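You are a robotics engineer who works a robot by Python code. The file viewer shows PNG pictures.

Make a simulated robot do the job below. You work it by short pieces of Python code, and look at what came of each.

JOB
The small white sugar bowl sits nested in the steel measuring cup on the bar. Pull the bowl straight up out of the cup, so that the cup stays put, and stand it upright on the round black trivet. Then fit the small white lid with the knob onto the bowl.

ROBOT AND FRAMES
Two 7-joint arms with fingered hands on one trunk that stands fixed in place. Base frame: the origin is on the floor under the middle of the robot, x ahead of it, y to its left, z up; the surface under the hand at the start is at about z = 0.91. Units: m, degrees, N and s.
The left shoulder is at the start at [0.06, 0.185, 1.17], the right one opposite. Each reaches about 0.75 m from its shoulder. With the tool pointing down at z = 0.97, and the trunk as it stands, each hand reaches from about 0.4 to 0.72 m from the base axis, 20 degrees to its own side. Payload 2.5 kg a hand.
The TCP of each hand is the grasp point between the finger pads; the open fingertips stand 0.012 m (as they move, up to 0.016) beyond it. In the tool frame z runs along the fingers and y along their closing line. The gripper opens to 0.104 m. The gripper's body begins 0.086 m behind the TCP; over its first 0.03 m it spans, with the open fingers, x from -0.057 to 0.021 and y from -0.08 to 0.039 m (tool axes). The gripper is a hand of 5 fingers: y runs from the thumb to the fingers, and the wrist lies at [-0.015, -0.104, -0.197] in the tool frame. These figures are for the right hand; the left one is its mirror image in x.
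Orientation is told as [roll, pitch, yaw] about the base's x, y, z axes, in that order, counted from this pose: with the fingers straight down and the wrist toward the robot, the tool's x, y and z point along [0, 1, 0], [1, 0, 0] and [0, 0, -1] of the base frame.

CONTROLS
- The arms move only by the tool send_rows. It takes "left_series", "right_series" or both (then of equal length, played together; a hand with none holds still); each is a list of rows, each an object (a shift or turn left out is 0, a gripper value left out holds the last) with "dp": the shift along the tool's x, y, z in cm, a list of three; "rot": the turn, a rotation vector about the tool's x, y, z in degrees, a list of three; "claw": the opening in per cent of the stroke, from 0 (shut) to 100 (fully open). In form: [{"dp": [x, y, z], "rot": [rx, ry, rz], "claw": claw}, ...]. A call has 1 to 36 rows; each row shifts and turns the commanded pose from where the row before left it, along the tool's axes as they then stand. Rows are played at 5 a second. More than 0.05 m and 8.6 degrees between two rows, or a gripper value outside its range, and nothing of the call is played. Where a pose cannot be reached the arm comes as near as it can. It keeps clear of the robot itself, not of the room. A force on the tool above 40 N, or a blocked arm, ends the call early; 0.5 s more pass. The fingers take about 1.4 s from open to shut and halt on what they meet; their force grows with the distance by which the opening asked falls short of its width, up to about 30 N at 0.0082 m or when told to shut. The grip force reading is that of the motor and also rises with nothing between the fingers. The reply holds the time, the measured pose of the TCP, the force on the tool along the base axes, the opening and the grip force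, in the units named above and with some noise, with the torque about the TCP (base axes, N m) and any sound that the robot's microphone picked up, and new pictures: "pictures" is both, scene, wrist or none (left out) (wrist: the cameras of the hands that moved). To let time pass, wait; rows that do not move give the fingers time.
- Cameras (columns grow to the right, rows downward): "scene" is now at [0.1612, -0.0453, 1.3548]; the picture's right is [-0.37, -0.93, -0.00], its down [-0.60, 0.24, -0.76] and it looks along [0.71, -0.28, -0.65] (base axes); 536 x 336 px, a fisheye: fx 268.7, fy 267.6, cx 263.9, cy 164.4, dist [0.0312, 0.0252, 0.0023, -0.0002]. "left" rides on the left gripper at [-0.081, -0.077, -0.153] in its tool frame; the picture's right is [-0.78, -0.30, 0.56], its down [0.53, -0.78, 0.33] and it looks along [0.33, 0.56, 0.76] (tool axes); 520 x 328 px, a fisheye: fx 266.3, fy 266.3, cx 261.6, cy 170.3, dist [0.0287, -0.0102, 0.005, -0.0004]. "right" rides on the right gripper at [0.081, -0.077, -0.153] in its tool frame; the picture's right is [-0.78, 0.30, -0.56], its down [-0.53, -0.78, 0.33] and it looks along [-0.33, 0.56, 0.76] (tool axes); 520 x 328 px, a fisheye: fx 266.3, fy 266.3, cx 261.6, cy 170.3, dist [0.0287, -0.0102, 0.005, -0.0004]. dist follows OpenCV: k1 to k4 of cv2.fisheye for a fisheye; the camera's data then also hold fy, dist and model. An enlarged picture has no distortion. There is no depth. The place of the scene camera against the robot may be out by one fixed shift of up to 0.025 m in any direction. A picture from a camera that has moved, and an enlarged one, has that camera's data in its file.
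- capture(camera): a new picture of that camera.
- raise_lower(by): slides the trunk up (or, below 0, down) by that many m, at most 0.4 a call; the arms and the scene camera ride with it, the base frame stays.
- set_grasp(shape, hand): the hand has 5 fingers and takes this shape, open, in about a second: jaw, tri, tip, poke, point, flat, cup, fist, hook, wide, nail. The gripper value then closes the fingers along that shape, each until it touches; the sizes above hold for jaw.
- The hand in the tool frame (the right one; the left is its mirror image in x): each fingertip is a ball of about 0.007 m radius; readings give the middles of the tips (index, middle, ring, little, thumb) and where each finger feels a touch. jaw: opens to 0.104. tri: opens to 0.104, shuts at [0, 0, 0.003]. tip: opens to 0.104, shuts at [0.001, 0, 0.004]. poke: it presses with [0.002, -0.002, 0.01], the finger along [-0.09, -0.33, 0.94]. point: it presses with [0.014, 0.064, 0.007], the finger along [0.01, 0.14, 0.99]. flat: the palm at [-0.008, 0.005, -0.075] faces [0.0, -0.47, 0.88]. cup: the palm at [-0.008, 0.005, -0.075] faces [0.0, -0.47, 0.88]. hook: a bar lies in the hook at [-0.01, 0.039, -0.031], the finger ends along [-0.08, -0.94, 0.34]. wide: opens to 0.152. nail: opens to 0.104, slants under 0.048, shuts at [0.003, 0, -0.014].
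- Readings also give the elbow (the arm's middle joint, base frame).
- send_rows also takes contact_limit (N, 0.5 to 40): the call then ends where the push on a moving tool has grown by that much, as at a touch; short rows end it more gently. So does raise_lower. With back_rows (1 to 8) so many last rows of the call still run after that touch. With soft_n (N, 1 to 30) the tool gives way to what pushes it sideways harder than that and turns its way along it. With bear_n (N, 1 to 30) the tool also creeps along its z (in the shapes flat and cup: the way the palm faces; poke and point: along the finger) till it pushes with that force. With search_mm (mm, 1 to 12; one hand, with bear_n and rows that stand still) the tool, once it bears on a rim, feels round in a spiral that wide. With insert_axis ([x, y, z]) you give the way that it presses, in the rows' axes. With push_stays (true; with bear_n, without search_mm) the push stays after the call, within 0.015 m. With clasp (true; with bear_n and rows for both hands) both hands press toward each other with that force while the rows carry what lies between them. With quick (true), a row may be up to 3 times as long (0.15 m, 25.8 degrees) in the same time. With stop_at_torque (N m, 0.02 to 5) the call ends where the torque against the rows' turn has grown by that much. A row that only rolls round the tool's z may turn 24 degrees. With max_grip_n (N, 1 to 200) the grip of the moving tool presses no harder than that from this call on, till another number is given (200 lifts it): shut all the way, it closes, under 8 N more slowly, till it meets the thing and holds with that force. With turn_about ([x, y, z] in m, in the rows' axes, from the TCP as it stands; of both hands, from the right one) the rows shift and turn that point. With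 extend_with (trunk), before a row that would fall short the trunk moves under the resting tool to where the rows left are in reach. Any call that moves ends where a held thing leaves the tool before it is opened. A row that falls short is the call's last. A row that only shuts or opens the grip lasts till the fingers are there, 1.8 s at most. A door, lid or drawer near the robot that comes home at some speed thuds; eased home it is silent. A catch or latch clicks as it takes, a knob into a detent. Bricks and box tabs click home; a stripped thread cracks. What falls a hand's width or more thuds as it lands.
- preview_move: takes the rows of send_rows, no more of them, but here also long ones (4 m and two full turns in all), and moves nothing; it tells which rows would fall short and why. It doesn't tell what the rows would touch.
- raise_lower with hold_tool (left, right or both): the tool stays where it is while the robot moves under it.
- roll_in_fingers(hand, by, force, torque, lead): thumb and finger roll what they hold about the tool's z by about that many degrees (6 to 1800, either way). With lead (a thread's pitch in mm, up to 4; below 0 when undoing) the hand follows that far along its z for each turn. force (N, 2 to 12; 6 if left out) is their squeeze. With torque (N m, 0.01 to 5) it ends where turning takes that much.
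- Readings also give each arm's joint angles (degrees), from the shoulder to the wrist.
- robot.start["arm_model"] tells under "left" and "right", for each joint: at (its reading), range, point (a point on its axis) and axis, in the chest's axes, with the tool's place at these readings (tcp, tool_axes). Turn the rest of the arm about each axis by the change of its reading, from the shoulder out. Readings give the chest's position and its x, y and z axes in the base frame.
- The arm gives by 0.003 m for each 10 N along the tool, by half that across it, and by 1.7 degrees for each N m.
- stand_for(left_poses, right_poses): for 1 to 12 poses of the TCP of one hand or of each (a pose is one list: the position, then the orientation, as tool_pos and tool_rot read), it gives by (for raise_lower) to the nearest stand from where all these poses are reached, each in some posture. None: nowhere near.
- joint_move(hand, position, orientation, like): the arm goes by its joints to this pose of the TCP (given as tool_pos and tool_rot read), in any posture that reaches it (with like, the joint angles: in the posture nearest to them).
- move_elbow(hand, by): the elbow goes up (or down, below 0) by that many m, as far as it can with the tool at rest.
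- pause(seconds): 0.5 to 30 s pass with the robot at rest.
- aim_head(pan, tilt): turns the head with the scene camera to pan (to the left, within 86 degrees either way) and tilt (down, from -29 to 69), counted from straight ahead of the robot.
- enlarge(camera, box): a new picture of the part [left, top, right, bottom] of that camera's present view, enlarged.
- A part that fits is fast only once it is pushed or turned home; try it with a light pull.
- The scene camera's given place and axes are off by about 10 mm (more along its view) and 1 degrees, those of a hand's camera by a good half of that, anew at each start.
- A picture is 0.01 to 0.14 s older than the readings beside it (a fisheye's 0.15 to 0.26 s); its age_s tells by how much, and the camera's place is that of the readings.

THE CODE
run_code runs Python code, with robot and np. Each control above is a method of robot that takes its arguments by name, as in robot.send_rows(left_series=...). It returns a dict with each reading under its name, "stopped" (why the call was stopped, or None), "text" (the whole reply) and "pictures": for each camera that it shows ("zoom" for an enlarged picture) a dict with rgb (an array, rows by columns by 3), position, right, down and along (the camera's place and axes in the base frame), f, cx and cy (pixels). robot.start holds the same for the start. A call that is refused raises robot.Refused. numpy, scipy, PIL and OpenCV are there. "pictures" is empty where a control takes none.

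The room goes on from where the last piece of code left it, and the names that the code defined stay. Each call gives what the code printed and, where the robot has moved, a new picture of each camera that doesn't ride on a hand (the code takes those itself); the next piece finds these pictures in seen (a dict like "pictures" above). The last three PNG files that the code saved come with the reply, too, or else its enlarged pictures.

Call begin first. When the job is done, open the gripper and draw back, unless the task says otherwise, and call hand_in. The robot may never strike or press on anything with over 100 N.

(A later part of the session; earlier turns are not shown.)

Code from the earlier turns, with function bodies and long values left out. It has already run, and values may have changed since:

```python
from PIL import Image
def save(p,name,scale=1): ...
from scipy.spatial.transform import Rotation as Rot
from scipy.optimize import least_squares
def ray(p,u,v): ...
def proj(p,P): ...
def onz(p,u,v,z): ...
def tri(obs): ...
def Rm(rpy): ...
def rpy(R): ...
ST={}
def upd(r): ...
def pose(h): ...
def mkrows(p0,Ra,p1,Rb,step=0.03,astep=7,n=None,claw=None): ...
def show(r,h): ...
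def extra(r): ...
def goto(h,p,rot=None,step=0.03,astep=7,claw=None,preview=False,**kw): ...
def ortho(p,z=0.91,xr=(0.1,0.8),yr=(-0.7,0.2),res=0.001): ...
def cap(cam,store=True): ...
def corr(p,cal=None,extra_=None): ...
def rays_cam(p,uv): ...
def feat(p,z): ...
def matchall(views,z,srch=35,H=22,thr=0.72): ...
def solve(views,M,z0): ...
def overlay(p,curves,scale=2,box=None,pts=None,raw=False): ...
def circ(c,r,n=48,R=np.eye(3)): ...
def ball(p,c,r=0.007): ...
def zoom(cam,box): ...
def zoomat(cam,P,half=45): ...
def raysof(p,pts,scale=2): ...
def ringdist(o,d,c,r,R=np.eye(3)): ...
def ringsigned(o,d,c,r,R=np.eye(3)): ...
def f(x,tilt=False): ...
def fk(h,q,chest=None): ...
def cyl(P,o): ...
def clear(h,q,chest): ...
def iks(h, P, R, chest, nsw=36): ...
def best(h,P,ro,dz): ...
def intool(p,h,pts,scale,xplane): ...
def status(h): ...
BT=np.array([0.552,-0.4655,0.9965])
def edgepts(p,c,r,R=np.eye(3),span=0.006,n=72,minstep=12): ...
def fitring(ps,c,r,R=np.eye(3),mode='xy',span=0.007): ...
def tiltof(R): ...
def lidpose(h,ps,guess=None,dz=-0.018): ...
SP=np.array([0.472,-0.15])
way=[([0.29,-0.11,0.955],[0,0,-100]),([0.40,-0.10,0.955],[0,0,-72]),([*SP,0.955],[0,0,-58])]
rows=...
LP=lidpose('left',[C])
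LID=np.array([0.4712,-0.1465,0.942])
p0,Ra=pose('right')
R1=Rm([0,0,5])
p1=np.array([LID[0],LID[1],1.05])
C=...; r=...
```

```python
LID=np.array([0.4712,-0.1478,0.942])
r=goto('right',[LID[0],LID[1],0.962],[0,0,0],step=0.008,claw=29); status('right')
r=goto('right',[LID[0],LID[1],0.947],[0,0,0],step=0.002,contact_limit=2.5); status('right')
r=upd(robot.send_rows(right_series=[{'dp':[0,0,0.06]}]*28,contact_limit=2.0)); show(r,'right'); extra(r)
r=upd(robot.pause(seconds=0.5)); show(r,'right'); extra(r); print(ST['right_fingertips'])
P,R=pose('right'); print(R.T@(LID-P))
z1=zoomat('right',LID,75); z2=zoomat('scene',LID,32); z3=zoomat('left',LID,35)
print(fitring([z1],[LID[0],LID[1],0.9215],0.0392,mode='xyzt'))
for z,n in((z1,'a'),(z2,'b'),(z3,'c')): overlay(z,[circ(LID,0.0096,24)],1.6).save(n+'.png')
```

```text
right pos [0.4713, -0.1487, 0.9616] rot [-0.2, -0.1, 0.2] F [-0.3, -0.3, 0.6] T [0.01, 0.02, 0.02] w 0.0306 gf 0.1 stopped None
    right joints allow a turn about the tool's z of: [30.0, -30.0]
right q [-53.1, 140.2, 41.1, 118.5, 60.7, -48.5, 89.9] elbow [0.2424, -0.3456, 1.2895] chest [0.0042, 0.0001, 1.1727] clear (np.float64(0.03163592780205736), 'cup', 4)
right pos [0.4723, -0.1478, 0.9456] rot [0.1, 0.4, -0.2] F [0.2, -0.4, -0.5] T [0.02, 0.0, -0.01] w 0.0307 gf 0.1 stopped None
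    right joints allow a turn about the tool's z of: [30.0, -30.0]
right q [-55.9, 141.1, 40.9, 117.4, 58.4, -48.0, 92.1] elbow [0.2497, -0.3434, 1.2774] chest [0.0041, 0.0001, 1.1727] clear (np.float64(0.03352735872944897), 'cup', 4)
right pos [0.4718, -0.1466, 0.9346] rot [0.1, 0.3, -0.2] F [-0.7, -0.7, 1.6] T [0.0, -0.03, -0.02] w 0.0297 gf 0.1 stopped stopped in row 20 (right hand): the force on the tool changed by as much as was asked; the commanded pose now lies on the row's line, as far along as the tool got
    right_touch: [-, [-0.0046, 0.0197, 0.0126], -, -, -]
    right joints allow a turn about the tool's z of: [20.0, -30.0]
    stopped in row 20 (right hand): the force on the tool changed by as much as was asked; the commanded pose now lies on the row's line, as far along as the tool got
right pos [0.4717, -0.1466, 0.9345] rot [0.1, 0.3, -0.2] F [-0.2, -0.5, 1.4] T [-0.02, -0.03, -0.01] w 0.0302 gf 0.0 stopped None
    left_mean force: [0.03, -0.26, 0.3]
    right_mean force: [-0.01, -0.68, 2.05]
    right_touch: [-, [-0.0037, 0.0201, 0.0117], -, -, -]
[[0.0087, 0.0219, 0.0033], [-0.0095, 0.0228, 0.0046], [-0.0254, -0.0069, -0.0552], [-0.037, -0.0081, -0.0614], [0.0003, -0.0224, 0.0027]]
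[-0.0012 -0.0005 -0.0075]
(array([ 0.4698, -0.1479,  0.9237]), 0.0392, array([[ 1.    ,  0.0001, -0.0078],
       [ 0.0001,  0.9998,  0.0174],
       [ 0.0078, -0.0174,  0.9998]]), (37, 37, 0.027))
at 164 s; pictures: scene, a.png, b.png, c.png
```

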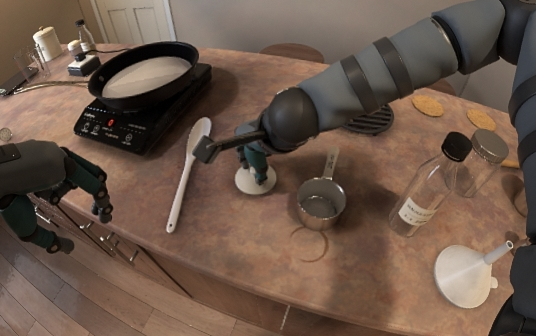

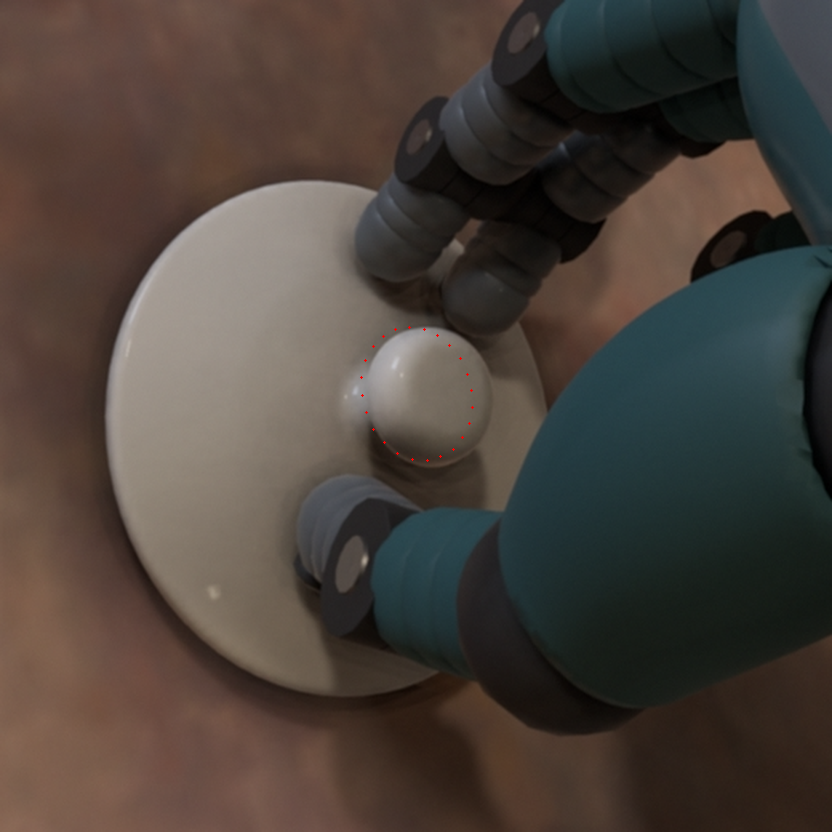

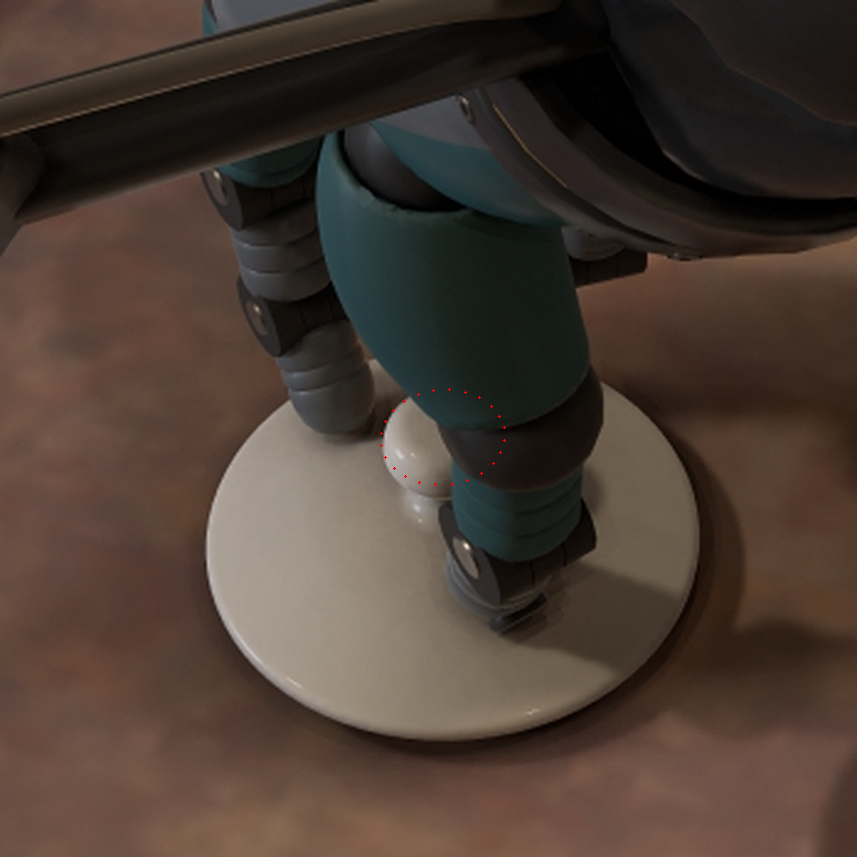

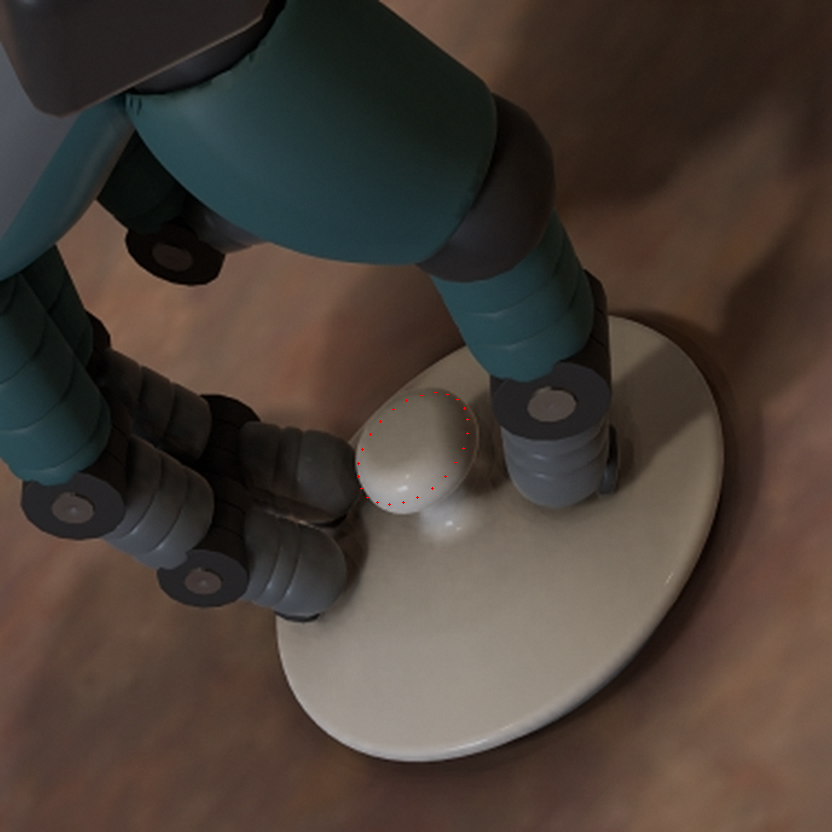

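```python
r=upd(robot.send_rows(right_series=[{'dp':[-0.04,0.03,-0.17]}]*2+[{}]*2)); show(r,'right')
r=upd(robot.send_rows(right_series=[{'claw':0},{},{},{},{}],max_grip_n=7)); show(r,'right'); extra(r); print(ST['right_fingertips'])
BOX=[150,110,350,310]
A=zoom('right',BOX); LP=lidpose('right',[A],dz=-0.014)
r=upd(robot.send_rows(right_series=[{'dp':[0,0,-0.15]}]*5+[{}]*4)); show(r,'right'); extra(r)
B=zoom('right',BOX); LP=lidpose('right',[B],dz=-0.014)
r=upd(robot.pause(seconds=5)); show(r,'right'); extra(r); print(ST['right_fingertips'])
C=zoom('right',BOX); LP=lidpose('right',[C],dz=-0.014)
Image.fromarray(np.hstack([A['rgb'],B['rgb'],C['rgb']])).save('a.png')
z3=zoomat('left',LID,35); save(z3,'b.png',1.5); lidpose('right',[z3],LP)
```

```text
right pos [0.4723, -0.1474, 0.9409] rot [0.1, 0.4, -0.1] F [0.7, 0.2, -0.1] T [0.01, 0.06, -0.01] w 0.0302 gf 0.2 stopped None
right pos [0.4724, -0.1472, 0.9415] rot [0.1, 0.3, -0.2] F [-0.7, 0.1, 2.0] T [-0.02, -0.02, 0.0] w 0.0093 gf 6.5 stopped None
    left_mean force: [-0.06, 0.1, -0.08]
    right_mean force: [0.21, -0.11, 1.54]
    right_touch: [[0.0072, 0.0031, 0.0029], [-0.0054, 0.0038, 0.0081], -, -, [-0.0008, -0.015, 0.0031]]
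    right joints allow a turn about the tool's z of: [20.0, -30.0]
[[0.0092, 0.0067, 0.0037], [-0.0078, 0.0076, 0.0047], [-0.0259, -0.0073, -0.0621], [-0.0363, -0.0069, -0.0673], [0.0001, -0.0201, 0.0026]]
lid c [ 0.4675 -0.1473  0.9238] tool [-0.0002 -0.0048  0.0177] tilt [-0.5558  0.935 ] n tool [ 0.018  -0.015  -0.9997] (36, 36, 0.041)
right pos [0.4734, -0.1483, 0.9462] rot [0.1, 0.4, -0.2] F [-0.2, -0.5, -1.4] T [0.04, 0.01, 0.0] w 0.009 gf 6.9 stopped None
    left_mean force: [0.08, 0.24, 0.05]
    right_mean force: [0.27, -0.15, -0.32]
    right_touch: [[0.0074, 0.0025, 0.0027], [-0.0051, 0.0042, 0.0051], -, -, [0.0004, -0.0137, 0.0029]]
    right joints allow a turn about the tool's z of: [30.0, -30.0]
lid c [ 0.4692 -0.1481  0.9306] tool [ 0.0002 -0.0041  0.0157] tilt [0.0157 1.4303] n tool [ 0.0267 -0.0068 -0.9996] (34, 34, 0.041)
right pos [0.4733, -0.1483, 0.9461] rot [0.1, 0.4, -0.2] F [0.1, 0.1, -1.6] T [0.02, 0.03, -0.01] w 0.0096 gf 6.9 stopped None
    left_mean force: [0.17, 0.01, -0.14]
    right_mean force: [-0.13, -0.09, -0.6]
    right_touch: [[0.0069, 0.0035, 0.0034], [-0.0063, 0.0035, 0.005], -, -, [0.0002, -0.0138, 0.0015]]
[[0.0091, 0.0085, 0.0042], [-0.0099, 0.0079, 0.0044], [-0.0247, -0.0042, -0.0649], [-0.0367, -0.0058, -0.0711], [-0.0001, -0.0192, 0.0031]]
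lid c [ 0.4692 -0.1474  0.9307] tool [ 0.0009 -0.004   0.0154] tilt [ 1.6813 -1.0651] n tool [-0.0167  0.0224 -0.9996] (35, 35, 0.052)
lid c [ 0.4689 -0.1467  0.9268] tool [ 0.0016 -0.0043  0.0194] tilt [ 1.0723 -0.9321] n tool [-0.0145  0.0118 -0.9998] (30, 36, 0.054)
at 174 s; pictures: scene, a.png, b.png
```

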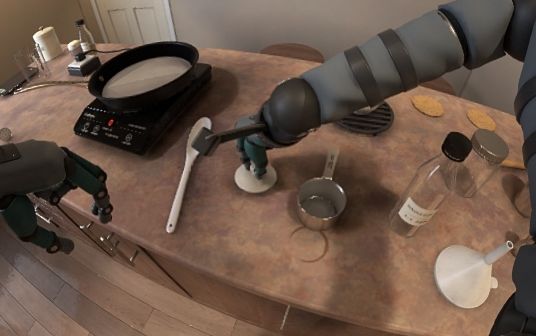

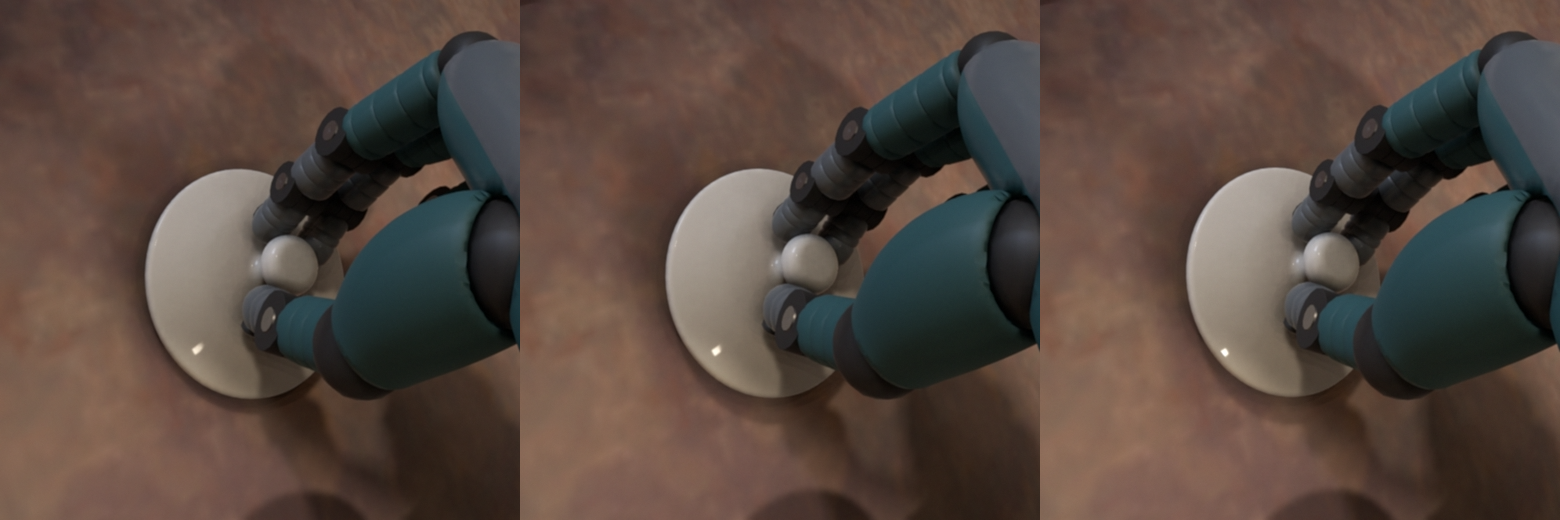

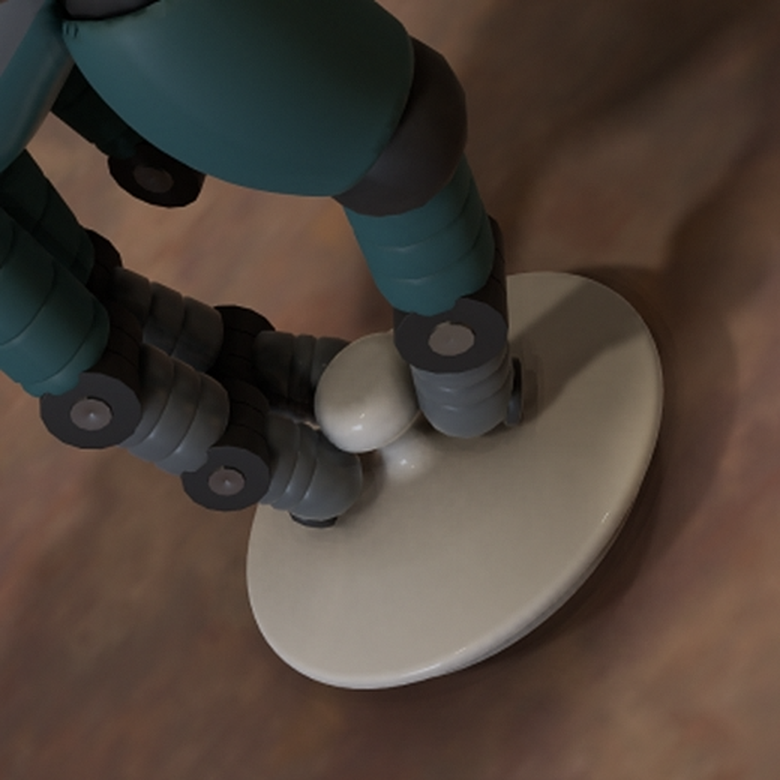

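```python
way=[([0.49,-0.165,0.957],[0,0,0]),([0.545,-0.25,0.957],[0,0,-5]),([0.552,-0.315,0.96],[0,0,-9]),([0.554,-0.35,1.04],[0,0,-10]),([0.556,-0.4665,1.04],[0,0,-12])]
p0,Ra=pose('right'); rows=[]
for p,ro in way+[([0.556,-0.4665,1.005],[0,0,-12])]: rows+=mkrows(p0,Ra,p,Rm(ro)); p0,Ra=np.array(p),Rm(ro)
r=robot.preview_move(right_series=rows); print(r['text'])
if r['text'].startswith('every row'):
    for k,(p,ro) in enumerate(way):
        r=goto('right',p,ro,step=0.009,astep=2.5); status('right')
        if r['stopped']: break
        upd(robot.pause(seconds=0.5)); C=zoom('right',BOX)
        if k<4:
            LP=lidpose('right',[C],dz=-0.0155)
            if abs((pose('right')[0]-LP[0])[2]-0.016)>0.003: print('moved in grip'); break
    save(C,'a.png',2); upd(robot.aim_head(pan=-45,tilt=38)); upd(robot.pause(seconds=0.5)); save(zoomat('scene',BT,35),'b.png',1.6)
```

```text
every row is in reach
right fingertips at the last pose, as now bent (base frame): [[0.565, -0.458, 1.002], [0.561, -0.476, 1.002], [0.546, -0.489, 1.07], [0.541, -0.5, 1.076], [0.536, -0.461, 1.002]]
right pos [0.489, -0.1635, 0.9571] rot [0.4, -0.2, 0.4] F [0.2, 0.2, -0.6] T [0.0, 0.01, -0.03] w 0.0096 gf 7.2 stopped None
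    right_touch: [[0.0068, 0.0035, 0.003], [-0.0055, 0.004, 0.0048], -, -, [0.0005, -0.0129, 0.0016]]
    right joints allow a turn about the tool's z of: [30.0, -20.0]
right q [-53.9, 139.2, 39.4, 113.8, 62.0, -44.5, 85.3] elbow [0.2413, -0.3506, 1.2855] chest [0.0042, -0.0, 1.1727] clear (np.float64(0.033890378694304224), 'cup', 4)
lid c [ 0.4865 -0.1646  0.9401] tool [-0.0011 -0.0024  0.0169] tilt [ 0.5938 -1.5298] n tool [-0.0198  0.0137 -0.9997] (29, 29, 0.039)
right pos [0.5444, -0.25, 0.9572] rot [-0.3, 0.2, -5.3] F [0.1, -0.6, -0.2] T [-0.01, -0.01, 0.0] w 0.0102 gf 7.4 stopped None
    right_touch: [[0.0068, 0.003, 0.0019], [-0.0054, 0.0039, 0.0044], -, -, [0.001, -0.0134, 0.0017]]
    right joints allow a turn about the tool's z of: [40.0, -10.0]
right q [-55.4, 136.0, 35.1, 95.7, 75.6, -37.2, 65.1] elbow [0.2329, -0.3643, 1.2741] chest [0.0053, 0.0004, 1.1719] clear (np.float64(0.061104788255803705), 'bottle', 1)
lid c [ 0.5403 -0.2505  0.9429] tool [-0.0009 -0.004   0.0143] tilt [ 1.7384 -0.827 ] n tool [-0.0168  0.0298 -0.9994] (33, 33, 0.03)
right pos [0.5531, -0.3154, 0.9618] rot [0.1, -0.1, -8.9] F [-0.3, -0.1, -0.6] T [0.01, 0.01, -0.02] w 0.0094 gf 6.7 stopped None
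    right_touch: [[0.0066, 0.0028, 0.0024], [-0.0056, 0.004, 0.0056], -, -, [0.001, -0.0139, 0.0022]]
    right joints allow a turn about the tool's z of: [50.0, -10.0]
right q [-55.1, 130.2, 33.4, 88.6, 82.7, -35.4, 52.7] elbow [0.2185, -0.3855, 1.2639] chest [0.0053, 0.0001, 1.1719] clear (np.float64(0.05157256708884912), 'bottle', 1)
lid c [ 0.5489 -0.3148  0.9449] tool [-0.0001 -0.0042  0.017 ] tilt [-0.2758 -2.5087] n tool [-0.0422  0.0038 -0.9991] (31, 31, 0.022)
right pos [0.5524, -0.3505, 1.0398] rot [0.4, 0.0, -9.9] F [-0.2, 0.1, -1.1] T [0.0, -0.01, 0.04] w 0.0094 gf 6.6 stopped None
    right_touch: [[0.0064, 0.0027, 0.0021], [-0.0058, 0.0041, 0.0053], -, -, [0.0001, -0.0143, 0.0022]]
    right joints allow a turn about the tool's z of: [70.0, -60.0]
right q [-46.3, 126.6, 36.9, 82.8, 96.2, -46.2, 34.8] elbow [0.1948, -0.3965, 1.2794] chest [0.0051, -0.0001, 1.1719] clear (np.float64(0.09246560981141992), 'bottle', 1)
lid c [ 0.5489 -0.3486  1.0228] tool [ 0.0013 -0.0038  0.0167] tilt [-0.2873 -2.7399] n tool [-0.0427  0.0033 -0.9991] (39, 39, 0.046)
right pos [0.5567, -0.4668, 1.0402] rot [-0.2, 0.1, -12.1] F [-0.9, 0.0, -0.9] T [0.01, -0.03, 0.01] w 0.0094 gf 7.3 stopped None
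    right_touch: [[0.0069, 0.0032, 0.0023], [-0.0066, 0.0045, 0.0046], -, -, [-0.0006, -0.0141, 0.0021]]
    right joints allow a turn about the tool's z of: [70.0, -20.0]
right q [-55.5, 122.6, 43.0, 58.0, 110.3, -48.8, 5.7] elbow [0.2013, -0.4048, 1.2492] chest [0.0046, -0.0013, 1.1727] clear (np.float64(0.07572147826859665), 'bottle', 0)
at 191 s; pictures: scene, a.png, b.png
```

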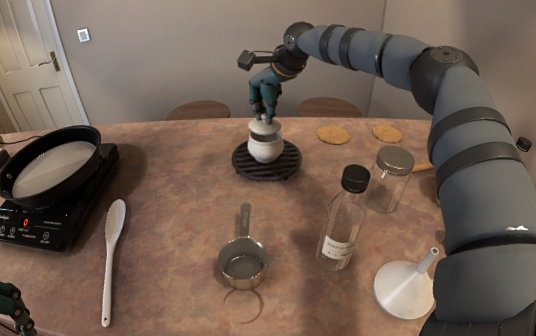

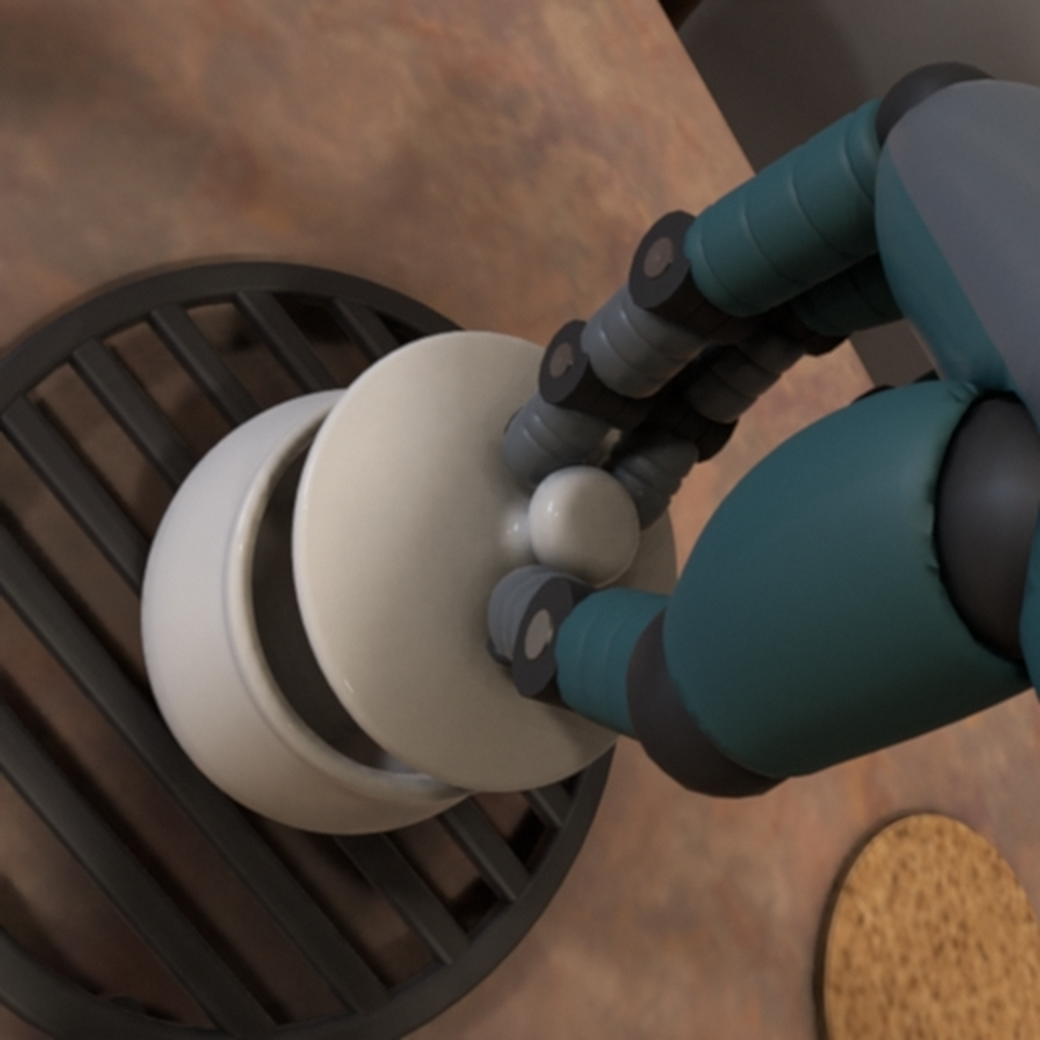

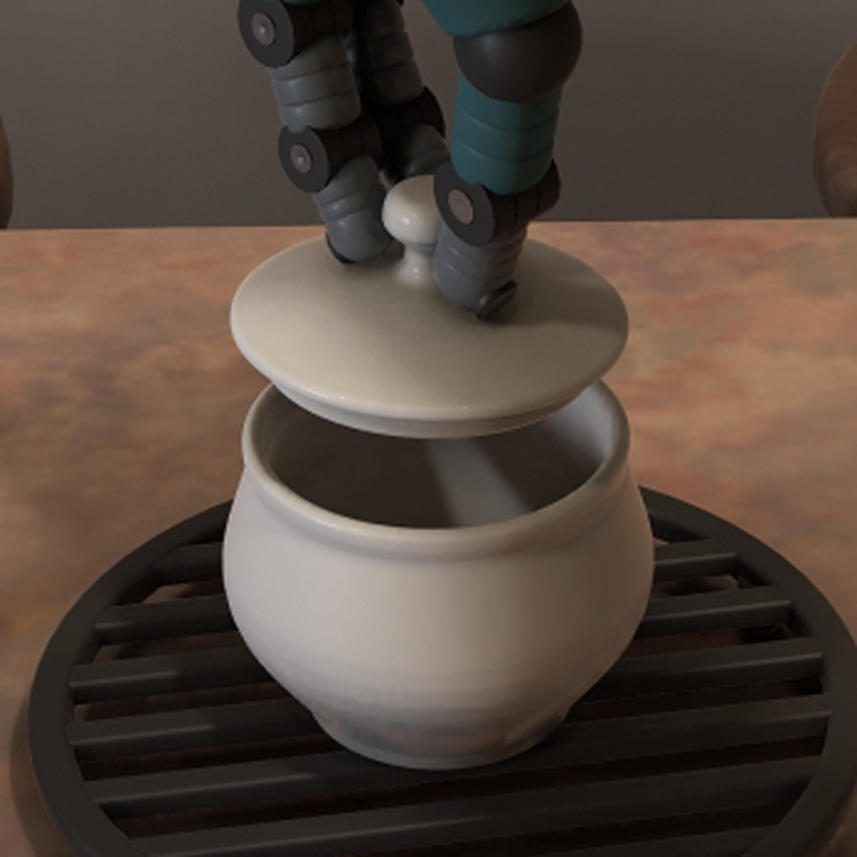

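```python
SZ=zoomat('scene',BT,35)
LP=lidpose('right',[C],LP if False else None,dz=-0.0165)
def fitpts(rs,c0,r,rt,tilt=True,fixz=None):
    def f(x):
        R=Rot.from_rotvec([x[3]*25,x[4]*25,0]).as_matrix() if tilt else np.eye(3)
        c=np.array([x[0],x[1],x[2] if fixz is None else fixz]); n=R[:,2]
        return np.array([ringsigned(o,d,c,r,R)-rt*s for (o,d),s in rs])*1000
    s=least_squares(f,[*c0,1e-4,1e-4],x_scale=0.001,jac='3-point',diff_step=None); R=Rot.from_rotvec([s.x[3]*25,s.x[4]*25,0]).as_matrix()
    return s.x[:3],tiltof(R) if tilt else None,s.fun.round(1)
S_=lambda pts,s:[(x,s) for x in raysof(SZ,pts,1.6)]
C_=lambda pts,s:[(x,s) for x in raysof(C,pts,2)]
rimS=S_([(242,440),(250,410),(270,385),(602,380),(622,407),(630,440)],1)+S_([(290,490),(350,516),(430,528),(510,519),(570,492)],-1)
rimC=C_([(252,570),(262,510),(285,465),(257,630),(280,695),(320,740),(360,764)],-1)
lidS=S_([(230,315),(250,272),(320,239),(540,241),(600,272),(629,325)],1)
lidC=C_([(470,331),(400,347),(330,408),(297,500),(295,590),(330,695),(400,765),(500,791),(580,770),(676,545)],1)
print('rim',fitpts(rimS+rimC,BT,0.037,0.0024,False))
print('lid',fitpts(lidS+lidC,LP[0],0.0382,0.001,True))
overlay(SZ,[circ(LP[0],0.0392,R=LP[1]),circ(BT,0.037)],2).save('a.png'); overlay(C,[circ(LP[0],0.0392,R=LP[1]),circ(BT,0.037)],2).save('b.png')
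```

```text
lid c [ 0.5526 -0.4664  1.0221] tool [-0.0005 -0.0039  0.0178] tilt [ 0.0553 -3.3018] n tool [-0.0596  0.0113 -0.9982] (28, 28, 0.042)
rim (array([ 0.5513, -0.4643,  0.9975]), None, array([-0.4, -0.2, -0.3, -0.6, -1. , -1.1,  0.2, -0.4, -0.3, -0.2, -0.6,
       -0.7, -0.6, -0.6, -0.4,  0.5,  0.7,  0.7]))
lid (array([ 0.5525, -0.4652,  1.0238]), array([-0.5885, -4.0237]), array([ 0.6,  0.5, -0.4,  0.3,  0. , -1.3, -0.9, -0.8, -0.4, -0.6, -0.3,
        0.4,  0.3, -0.1,  0.3,  0.3]))
at 191 s; pictures: a.png, b.png
```

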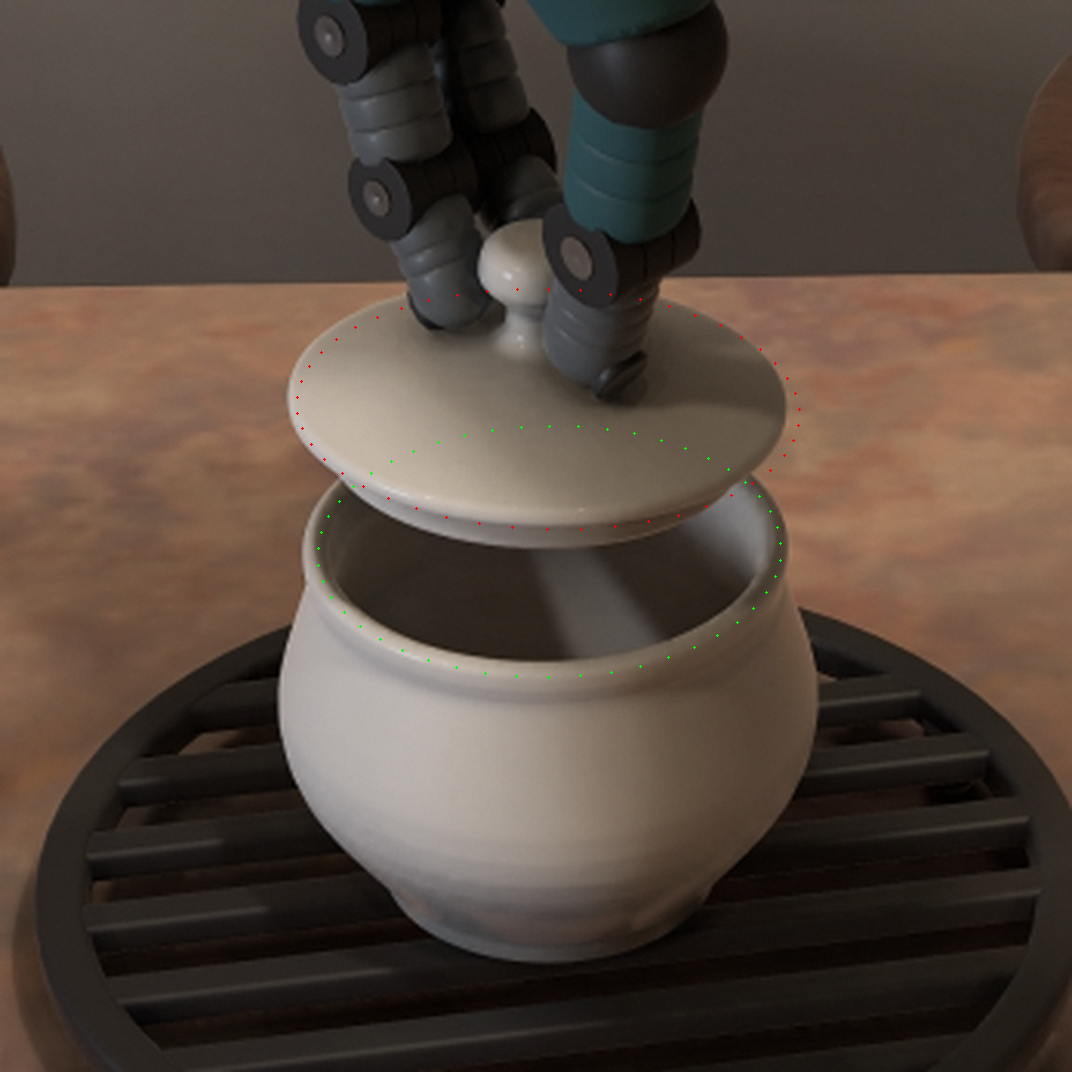

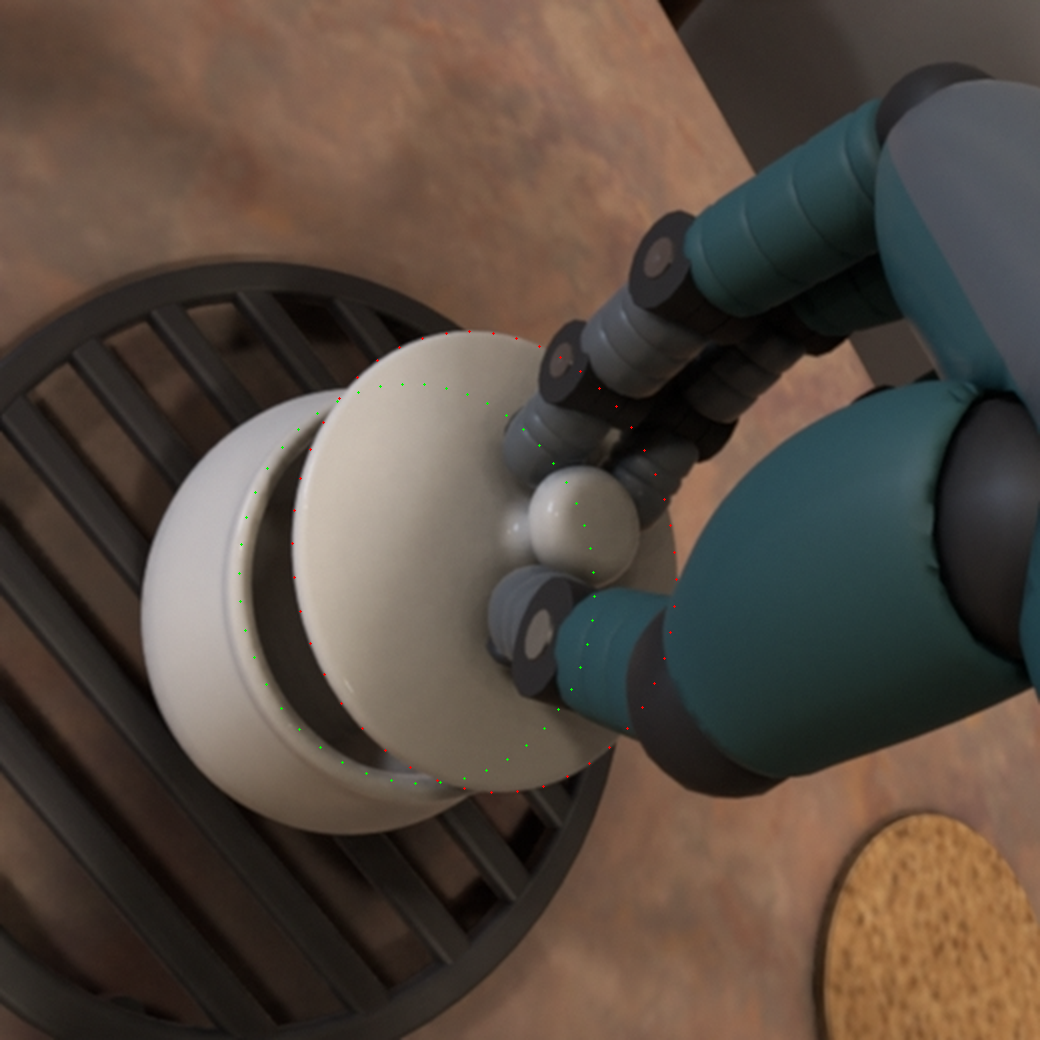

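```python
P,R=pose('right'); lc=np.array([0.5525,-0.4655,1.023]); dR=Rot.from_rotvec([np.radians(-3.6),0,0]).as_matrix()
newc=np.array([0.5517,-0.4650,1.012]); P2=newc+dR@(P-lc); R2=dR@R
r=upd(robot.send_rows(right_series=mkrows(P,R,P2,R2,n=8)+[{}]*2,contact_limit=2.5)); show(r,'right'); extra(r); print(P2,rpy(R2))
upd(robot.pause(seconds=0.5))
C=zoom('right',[170,130,330,290]); SZ=zoomat('scene',BT,30)
LP=lidpose('right',[C],(newc,np.eye(3)))
overlay(SZ,[circ(LP[0],0.0392,R=LP[1]),circ(BT,0.037)],2).save('a.png'); overlay(C,[circ(LP[0],0.0392,R=LP[1]),circ(BT,0.037)],2).save('b.png')
```

```text
right pos [0.557, -0.4645, 1.0273] rot [-3.4, -0.6, -12.0] F [-0.3, -0.5, -1.1] T [0.0, 0.0, -0.01] w 0.0089 gf 7.1 stopped None
    left_mean force: [0.09, -0.14, -0.03]
    right_mean force: [0.14, -0.88, -0.75]
    right_touch: [[0.0068, 0.0042, 0.003], [-0.006, 0.0041, 0.0037], -, -, [0.0005, -0.013, 0.0023]]
    right joints allow a turn about the tool's z of: [70.0, -30.0]
[ 0.5558 -0.4651  1.0289] [ -3.7201  -0.6543 -12.083 ]
lid c [ 0.5534 -0.465   1.0117] tool [-0.0003 -0.0036  0.0157] tilt [0.878  1.4216] n tool [-0.0319  0.0203 -0.9993] (35, 35, 0.038)
at 193 s; pictures: scene, a.png, b.png
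```

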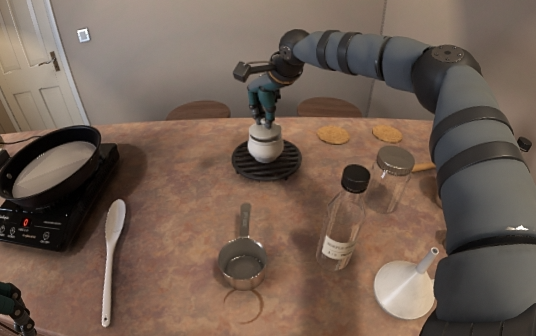

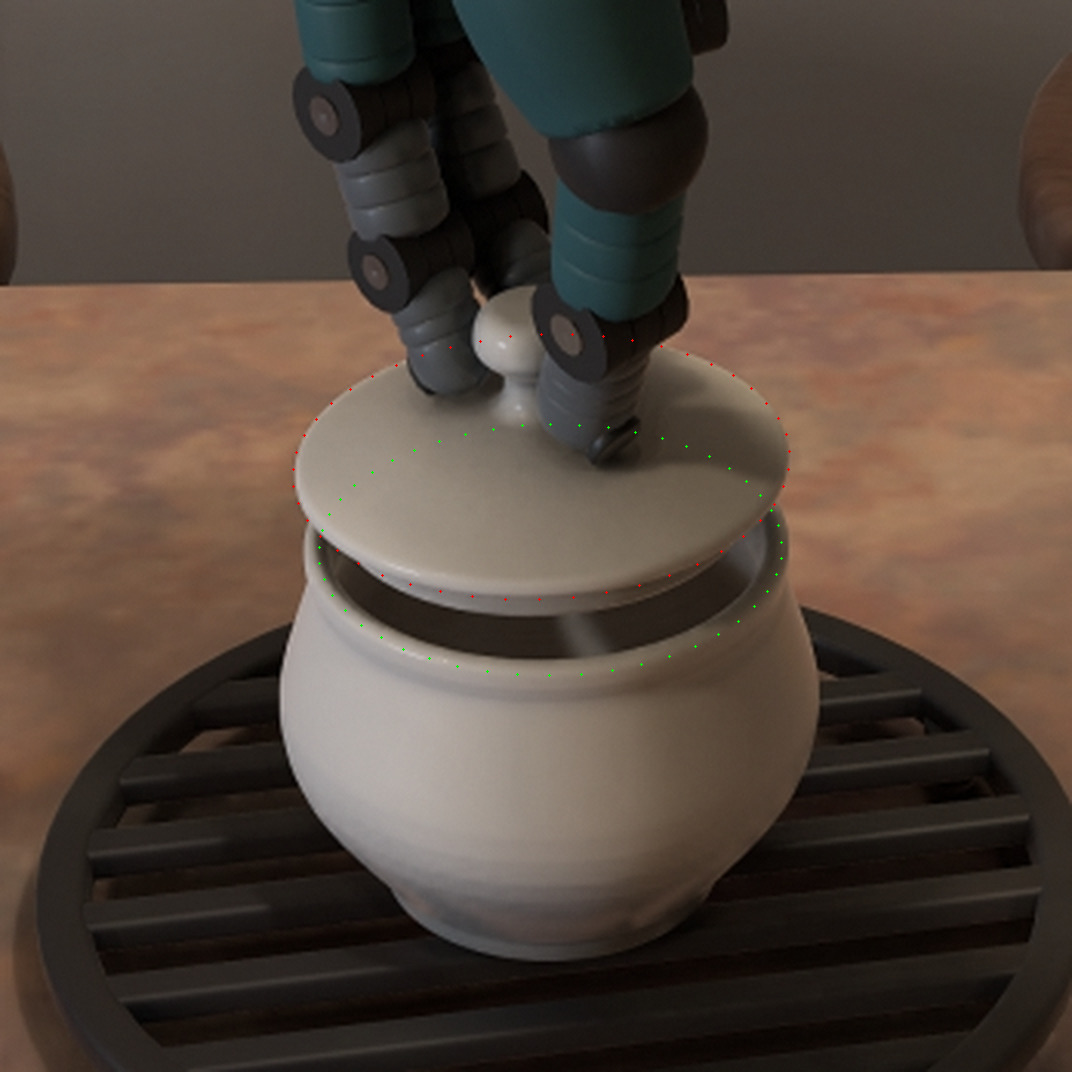

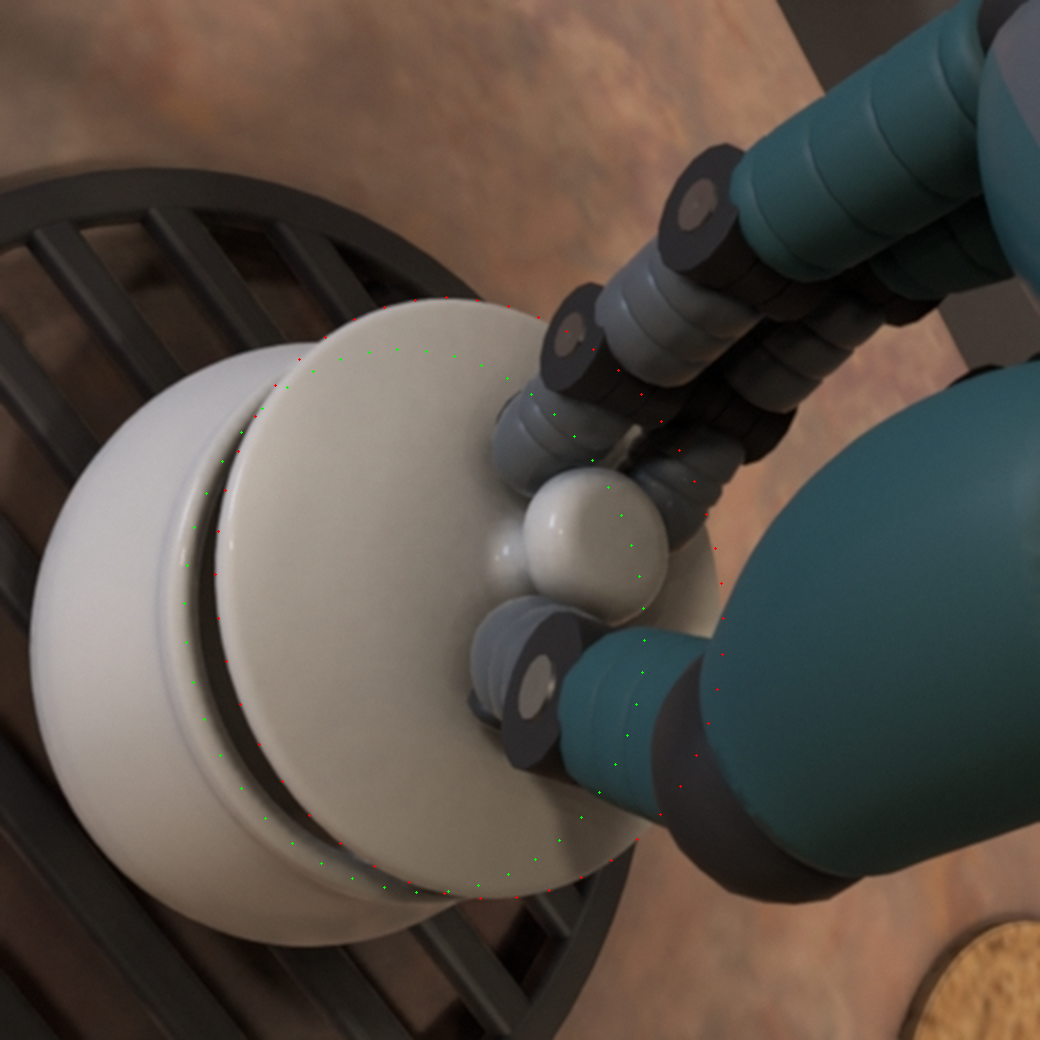

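```python
def rel(h,d,n=1):
    P,R=pose(h); return [{'dp':[float(x) for x in R.T@np.array(d)*100/n]}]*n
r=upd(robot.send_rows(right_series=rel('right',[-0.0013,0,-0.001],2)+[{}]*2)); show(r,'right')
r=upd(robot.send_rows(right_series=rel('right',[0,0,-0.016],26),contact_limit=2.5)); show(r,'right'); extra(r)
r=upd(robot.pause(seconds=0.6)); show(r,'right'); extra(r)
C=zoom('right',[170,130,330,290]); SZ=zoomat('scene',BT,30)
save(SZ,'a.png',2); save(C,'b.png',2)
```

```text
right pos [0.557, -0.4651, 1.0273] rot [-3.4, -0.7, -12.0] F [-0.8, 0.3, -0.9] T [0.02, 0.05, -0.02] w 0.0089 gf 6.6 stopped None
right pos [0.5558, -0.4647, 1.0198] rot [-3.4, -0.6, -12.0] F [0.3, 0.9, 1.6] T [0.02, 0.04, 0.0] w 0.0095 gf 7.4 stopped stopped in row 17 (right hand): the force on the tool changed by as much as was asked; the commanded pose now lies on the row's line, as far along as the tool got
    right_touch: [[0.0064, 0.0038, 0.0033], [-0.0055, 0.0043, 0.0055], -, -, [-0.0002, -0.0136, 0.003]]
    right joints allow a turn about the tool's z of: [70.0, -30.0]
    stopped in row 17 (right hand): the force on the tool changed by as much as was asked; the commanded pose now lies on the row's line, as far along as the tool got
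right pos [0.5555, -0.465, 1.0199] rot [-3.4, -0.6, -12.0] F [0.4, 0.0, 0.2] T [-0.01, 0.01, -0.03] w 0.0095 gf 7.0 stopped None
    left_mean force: [-0.24, -0.29, 0.25]
    right_mean force: [0.02, 0.02, -0.07]
    right_touch: [[0.0065, 0.0038, 0.0027], [-0.0064, 0.0044, 0.0047], -, -, [-0.0003, -0.0138, 0.0025]]
at 199 s; pictures: scene, a.png, b.png
```

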